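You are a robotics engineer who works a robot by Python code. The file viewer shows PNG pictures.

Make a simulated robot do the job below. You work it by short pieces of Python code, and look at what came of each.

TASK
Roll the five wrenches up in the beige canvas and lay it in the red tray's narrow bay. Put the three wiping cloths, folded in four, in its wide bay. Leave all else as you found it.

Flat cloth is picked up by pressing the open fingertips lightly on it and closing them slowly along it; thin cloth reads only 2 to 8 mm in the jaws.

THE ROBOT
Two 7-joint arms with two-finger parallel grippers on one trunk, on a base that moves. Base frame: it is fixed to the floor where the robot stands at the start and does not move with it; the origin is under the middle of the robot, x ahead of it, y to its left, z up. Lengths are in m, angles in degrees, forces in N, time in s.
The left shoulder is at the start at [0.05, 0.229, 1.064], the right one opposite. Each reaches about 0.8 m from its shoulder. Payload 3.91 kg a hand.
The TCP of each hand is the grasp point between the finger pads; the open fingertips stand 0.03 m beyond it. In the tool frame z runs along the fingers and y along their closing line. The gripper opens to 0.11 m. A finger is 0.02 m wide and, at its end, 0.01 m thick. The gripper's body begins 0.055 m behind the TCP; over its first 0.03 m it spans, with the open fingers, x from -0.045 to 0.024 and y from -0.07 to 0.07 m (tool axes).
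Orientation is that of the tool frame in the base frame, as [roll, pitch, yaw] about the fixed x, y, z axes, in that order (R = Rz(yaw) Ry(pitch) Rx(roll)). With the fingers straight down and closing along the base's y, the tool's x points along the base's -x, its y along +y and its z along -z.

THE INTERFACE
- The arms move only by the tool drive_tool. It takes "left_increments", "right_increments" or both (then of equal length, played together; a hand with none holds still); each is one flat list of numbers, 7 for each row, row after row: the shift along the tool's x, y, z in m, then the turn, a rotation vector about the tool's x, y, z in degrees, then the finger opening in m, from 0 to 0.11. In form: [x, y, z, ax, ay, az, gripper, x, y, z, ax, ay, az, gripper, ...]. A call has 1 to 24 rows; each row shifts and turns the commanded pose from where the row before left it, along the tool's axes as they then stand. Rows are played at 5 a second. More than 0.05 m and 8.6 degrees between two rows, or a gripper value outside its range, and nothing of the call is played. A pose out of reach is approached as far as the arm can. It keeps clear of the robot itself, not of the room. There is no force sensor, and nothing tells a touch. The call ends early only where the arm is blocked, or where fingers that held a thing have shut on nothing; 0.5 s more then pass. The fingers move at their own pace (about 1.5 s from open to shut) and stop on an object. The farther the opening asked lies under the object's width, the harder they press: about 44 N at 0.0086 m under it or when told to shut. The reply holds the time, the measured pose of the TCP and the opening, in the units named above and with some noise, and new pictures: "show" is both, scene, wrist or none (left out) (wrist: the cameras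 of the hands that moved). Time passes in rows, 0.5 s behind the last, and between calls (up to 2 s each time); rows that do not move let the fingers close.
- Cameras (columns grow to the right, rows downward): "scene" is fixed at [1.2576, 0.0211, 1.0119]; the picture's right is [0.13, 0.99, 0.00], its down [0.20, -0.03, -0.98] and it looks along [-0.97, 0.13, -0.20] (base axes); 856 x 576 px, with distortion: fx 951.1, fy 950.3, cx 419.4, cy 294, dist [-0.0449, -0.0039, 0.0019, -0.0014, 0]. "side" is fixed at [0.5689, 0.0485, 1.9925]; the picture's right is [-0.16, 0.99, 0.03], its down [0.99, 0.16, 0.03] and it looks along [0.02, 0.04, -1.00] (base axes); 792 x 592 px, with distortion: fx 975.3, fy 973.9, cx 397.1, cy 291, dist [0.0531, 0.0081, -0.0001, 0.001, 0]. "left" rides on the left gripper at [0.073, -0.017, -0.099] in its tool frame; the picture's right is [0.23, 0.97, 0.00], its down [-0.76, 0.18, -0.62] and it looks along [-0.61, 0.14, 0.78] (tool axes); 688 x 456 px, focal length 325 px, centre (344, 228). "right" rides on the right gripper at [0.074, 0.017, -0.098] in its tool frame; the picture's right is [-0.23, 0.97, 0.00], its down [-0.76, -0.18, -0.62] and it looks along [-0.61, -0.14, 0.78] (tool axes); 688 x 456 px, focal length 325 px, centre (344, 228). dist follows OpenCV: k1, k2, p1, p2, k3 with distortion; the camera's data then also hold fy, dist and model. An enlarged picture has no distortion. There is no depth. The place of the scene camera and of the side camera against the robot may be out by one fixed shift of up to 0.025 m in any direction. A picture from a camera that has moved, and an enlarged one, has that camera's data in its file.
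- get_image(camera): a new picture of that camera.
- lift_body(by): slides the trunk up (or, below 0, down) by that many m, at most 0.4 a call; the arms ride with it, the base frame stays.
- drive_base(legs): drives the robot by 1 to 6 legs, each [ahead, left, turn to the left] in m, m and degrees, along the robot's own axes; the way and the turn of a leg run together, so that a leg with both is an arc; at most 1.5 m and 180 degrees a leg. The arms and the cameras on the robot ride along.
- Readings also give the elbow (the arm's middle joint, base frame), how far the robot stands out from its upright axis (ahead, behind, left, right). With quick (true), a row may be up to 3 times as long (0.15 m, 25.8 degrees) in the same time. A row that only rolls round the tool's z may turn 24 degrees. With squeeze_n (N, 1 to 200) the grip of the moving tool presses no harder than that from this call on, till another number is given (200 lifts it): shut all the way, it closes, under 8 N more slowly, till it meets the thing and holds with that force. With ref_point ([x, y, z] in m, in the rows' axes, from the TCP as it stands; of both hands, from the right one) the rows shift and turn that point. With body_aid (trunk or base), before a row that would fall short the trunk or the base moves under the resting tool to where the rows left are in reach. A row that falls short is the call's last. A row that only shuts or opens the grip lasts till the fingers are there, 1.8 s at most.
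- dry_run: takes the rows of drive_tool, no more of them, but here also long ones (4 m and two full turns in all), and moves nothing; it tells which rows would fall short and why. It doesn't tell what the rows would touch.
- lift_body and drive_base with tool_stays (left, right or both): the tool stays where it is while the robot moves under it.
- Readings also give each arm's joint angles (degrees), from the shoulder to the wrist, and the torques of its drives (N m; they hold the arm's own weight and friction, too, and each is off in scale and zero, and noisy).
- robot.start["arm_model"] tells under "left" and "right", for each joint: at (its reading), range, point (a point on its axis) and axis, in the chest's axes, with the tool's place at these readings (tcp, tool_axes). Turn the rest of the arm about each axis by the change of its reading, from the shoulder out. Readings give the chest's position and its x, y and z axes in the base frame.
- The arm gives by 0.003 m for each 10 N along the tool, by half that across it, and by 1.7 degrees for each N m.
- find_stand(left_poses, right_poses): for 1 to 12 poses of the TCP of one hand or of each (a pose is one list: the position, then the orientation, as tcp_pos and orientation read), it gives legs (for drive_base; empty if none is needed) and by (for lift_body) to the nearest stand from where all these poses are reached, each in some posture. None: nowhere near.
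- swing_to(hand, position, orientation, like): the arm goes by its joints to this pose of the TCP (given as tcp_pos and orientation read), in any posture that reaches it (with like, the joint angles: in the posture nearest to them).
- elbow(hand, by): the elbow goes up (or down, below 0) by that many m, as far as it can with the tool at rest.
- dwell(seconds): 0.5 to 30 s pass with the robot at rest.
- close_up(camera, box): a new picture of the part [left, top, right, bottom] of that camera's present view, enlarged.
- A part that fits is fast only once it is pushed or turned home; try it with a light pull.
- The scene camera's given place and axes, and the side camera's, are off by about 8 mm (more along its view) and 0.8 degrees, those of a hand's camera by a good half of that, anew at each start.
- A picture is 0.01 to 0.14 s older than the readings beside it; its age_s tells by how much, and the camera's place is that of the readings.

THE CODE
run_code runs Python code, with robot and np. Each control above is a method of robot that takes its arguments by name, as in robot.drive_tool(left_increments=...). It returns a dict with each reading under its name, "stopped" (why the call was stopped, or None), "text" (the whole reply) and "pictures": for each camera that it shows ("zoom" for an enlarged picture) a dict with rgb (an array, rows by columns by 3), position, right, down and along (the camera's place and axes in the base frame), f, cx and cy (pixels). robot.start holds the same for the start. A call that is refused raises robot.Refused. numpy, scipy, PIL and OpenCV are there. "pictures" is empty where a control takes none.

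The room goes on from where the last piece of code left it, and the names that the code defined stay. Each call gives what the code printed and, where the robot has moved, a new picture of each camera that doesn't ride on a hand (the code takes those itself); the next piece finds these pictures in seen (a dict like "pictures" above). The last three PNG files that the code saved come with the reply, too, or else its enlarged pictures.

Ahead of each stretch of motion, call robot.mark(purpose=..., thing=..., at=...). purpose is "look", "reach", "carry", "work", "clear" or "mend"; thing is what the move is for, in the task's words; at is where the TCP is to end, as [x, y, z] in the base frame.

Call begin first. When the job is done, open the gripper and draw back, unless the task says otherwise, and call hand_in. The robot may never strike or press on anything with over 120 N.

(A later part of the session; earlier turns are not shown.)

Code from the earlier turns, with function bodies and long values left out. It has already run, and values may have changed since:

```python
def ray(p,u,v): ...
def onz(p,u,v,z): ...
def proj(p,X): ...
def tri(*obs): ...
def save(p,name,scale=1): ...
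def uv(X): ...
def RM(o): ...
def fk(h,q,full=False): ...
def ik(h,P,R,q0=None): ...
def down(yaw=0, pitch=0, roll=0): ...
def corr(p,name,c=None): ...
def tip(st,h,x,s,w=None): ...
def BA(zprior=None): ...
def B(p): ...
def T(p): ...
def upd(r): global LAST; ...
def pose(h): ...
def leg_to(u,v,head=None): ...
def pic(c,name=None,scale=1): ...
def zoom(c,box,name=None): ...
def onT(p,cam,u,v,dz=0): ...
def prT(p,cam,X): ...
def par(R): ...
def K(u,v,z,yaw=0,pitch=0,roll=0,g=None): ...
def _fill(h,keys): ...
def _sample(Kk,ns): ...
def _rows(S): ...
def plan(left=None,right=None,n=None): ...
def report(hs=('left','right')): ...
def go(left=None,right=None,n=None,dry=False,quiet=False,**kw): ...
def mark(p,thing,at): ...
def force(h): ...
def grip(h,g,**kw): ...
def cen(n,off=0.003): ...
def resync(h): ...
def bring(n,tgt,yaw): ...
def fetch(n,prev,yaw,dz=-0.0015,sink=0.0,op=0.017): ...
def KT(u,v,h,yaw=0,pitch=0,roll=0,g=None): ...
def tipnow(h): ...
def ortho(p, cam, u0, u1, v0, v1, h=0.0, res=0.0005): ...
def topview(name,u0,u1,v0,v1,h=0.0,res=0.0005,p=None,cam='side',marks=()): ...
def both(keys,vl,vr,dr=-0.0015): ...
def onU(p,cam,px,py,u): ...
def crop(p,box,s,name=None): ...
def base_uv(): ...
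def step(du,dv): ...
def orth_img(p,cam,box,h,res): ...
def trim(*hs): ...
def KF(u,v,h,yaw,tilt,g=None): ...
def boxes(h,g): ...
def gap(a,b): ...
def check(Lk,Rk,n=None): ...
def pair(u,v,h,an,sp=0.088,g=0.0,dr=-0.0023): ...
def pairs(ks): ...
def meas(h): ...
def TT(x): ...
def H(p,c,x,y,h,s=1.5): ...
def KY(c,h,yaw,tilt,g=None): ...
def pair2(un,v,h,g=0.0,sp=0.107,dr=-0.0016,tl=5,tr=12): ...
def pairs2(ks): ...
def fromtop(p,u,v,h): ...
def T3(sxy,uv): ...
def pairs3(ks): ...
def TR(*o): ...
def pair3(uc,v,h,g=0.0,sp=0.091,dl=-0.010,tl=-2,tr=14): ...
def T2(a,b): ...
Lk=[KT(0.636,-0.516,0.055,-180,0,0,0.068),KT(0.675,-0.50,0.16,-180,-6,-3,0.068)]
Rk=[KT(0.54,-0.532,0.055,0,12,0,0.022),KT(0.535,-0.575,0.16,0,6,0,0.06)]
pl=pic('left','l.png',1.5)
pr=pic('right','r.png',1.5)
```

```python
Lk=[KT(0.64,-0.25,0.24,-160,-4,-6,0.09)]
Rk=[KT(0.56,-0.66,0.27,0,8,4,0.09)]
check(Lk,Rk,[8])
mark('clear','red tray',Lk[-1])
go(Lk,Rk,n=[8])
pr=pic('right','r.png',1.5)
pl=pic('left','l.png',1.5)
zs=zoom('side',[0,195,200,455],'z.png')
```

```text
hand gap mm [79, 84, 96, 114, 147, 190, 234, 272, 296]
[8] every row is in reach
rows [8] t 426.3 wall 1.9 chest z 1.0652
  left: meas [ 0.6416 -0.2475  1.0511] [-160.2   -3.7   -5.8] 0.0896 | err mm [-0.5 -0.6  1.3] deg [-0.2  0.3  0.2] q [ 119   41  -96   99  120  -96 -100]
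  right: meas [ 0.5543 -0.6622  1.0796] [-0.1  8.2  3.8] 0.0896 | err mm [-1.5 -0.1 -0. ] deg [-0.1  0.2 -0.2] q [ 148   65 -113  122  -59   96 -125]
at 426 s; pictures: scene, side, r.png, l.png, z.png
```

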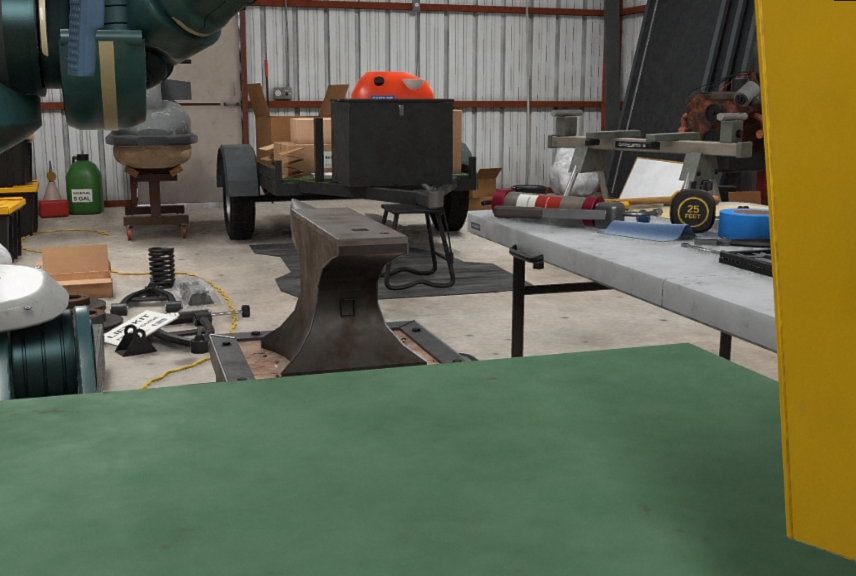

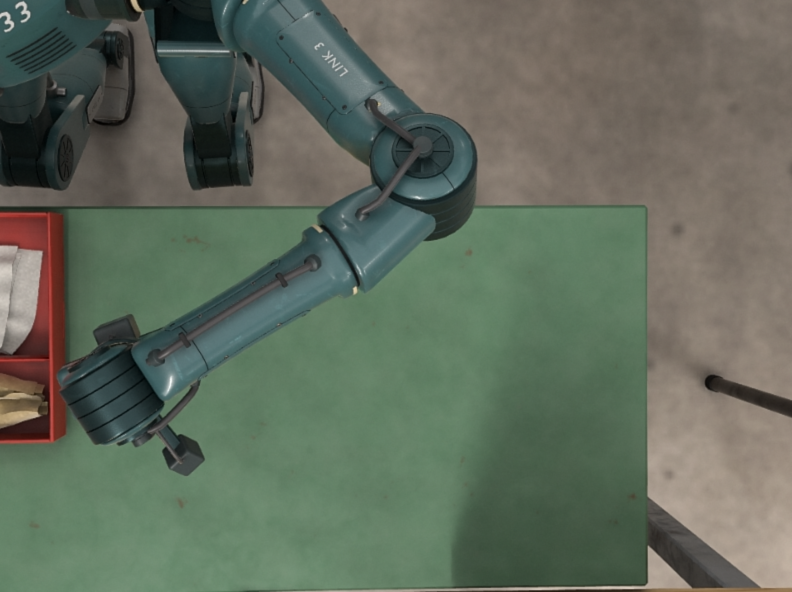

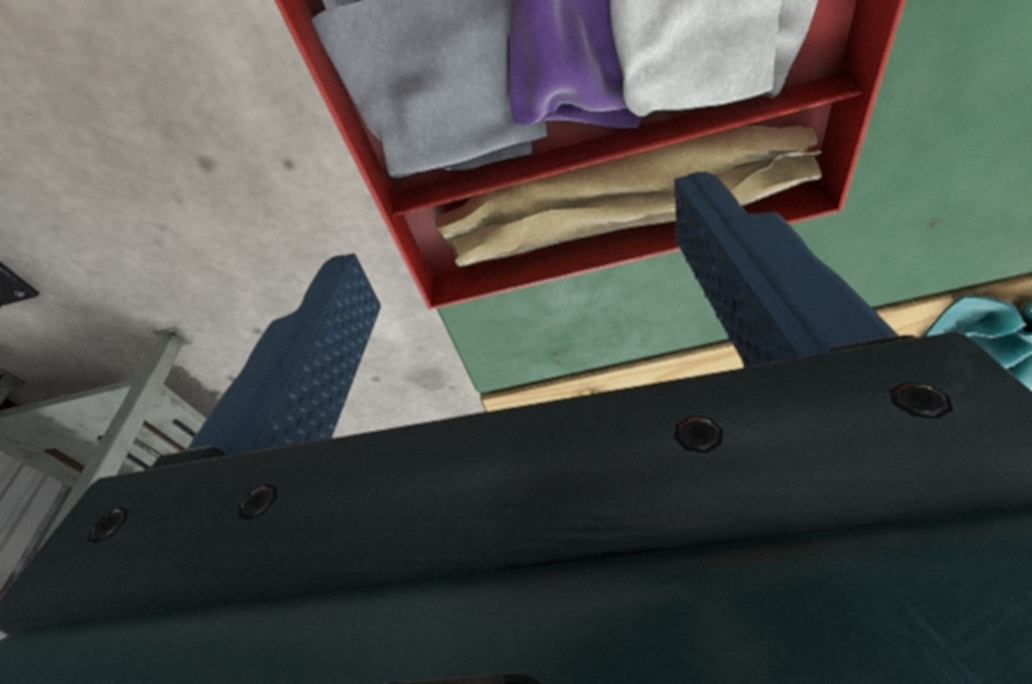

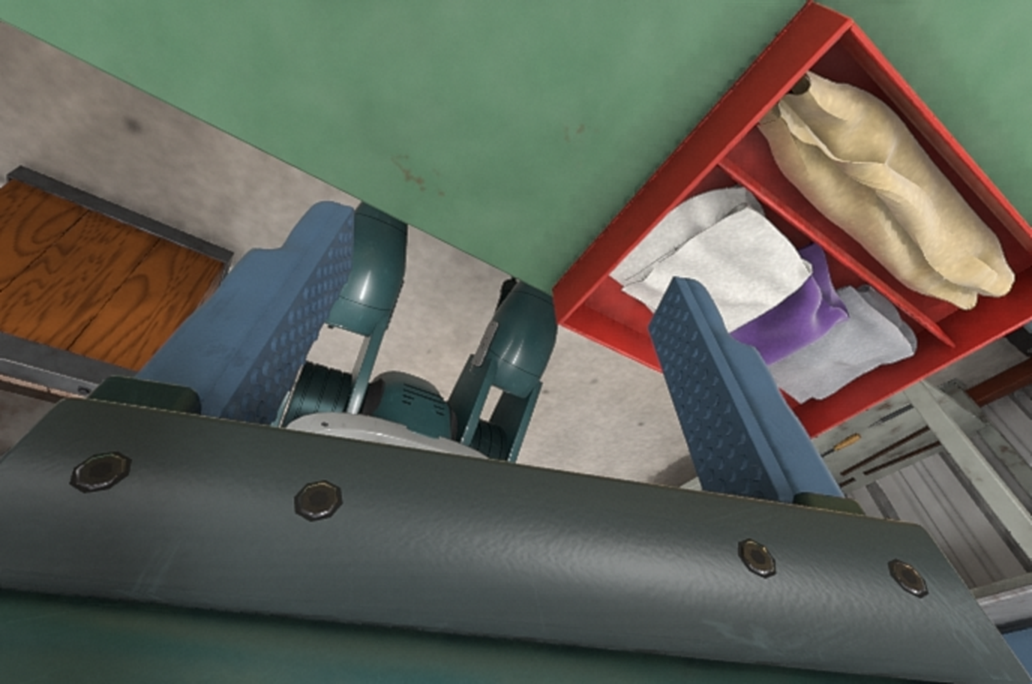

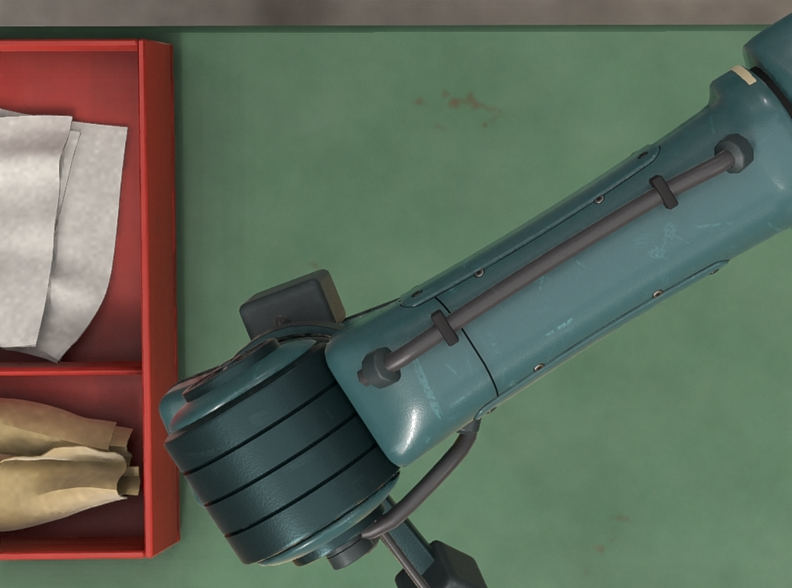

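Request:
hand_in()

```text
Handed in.
```

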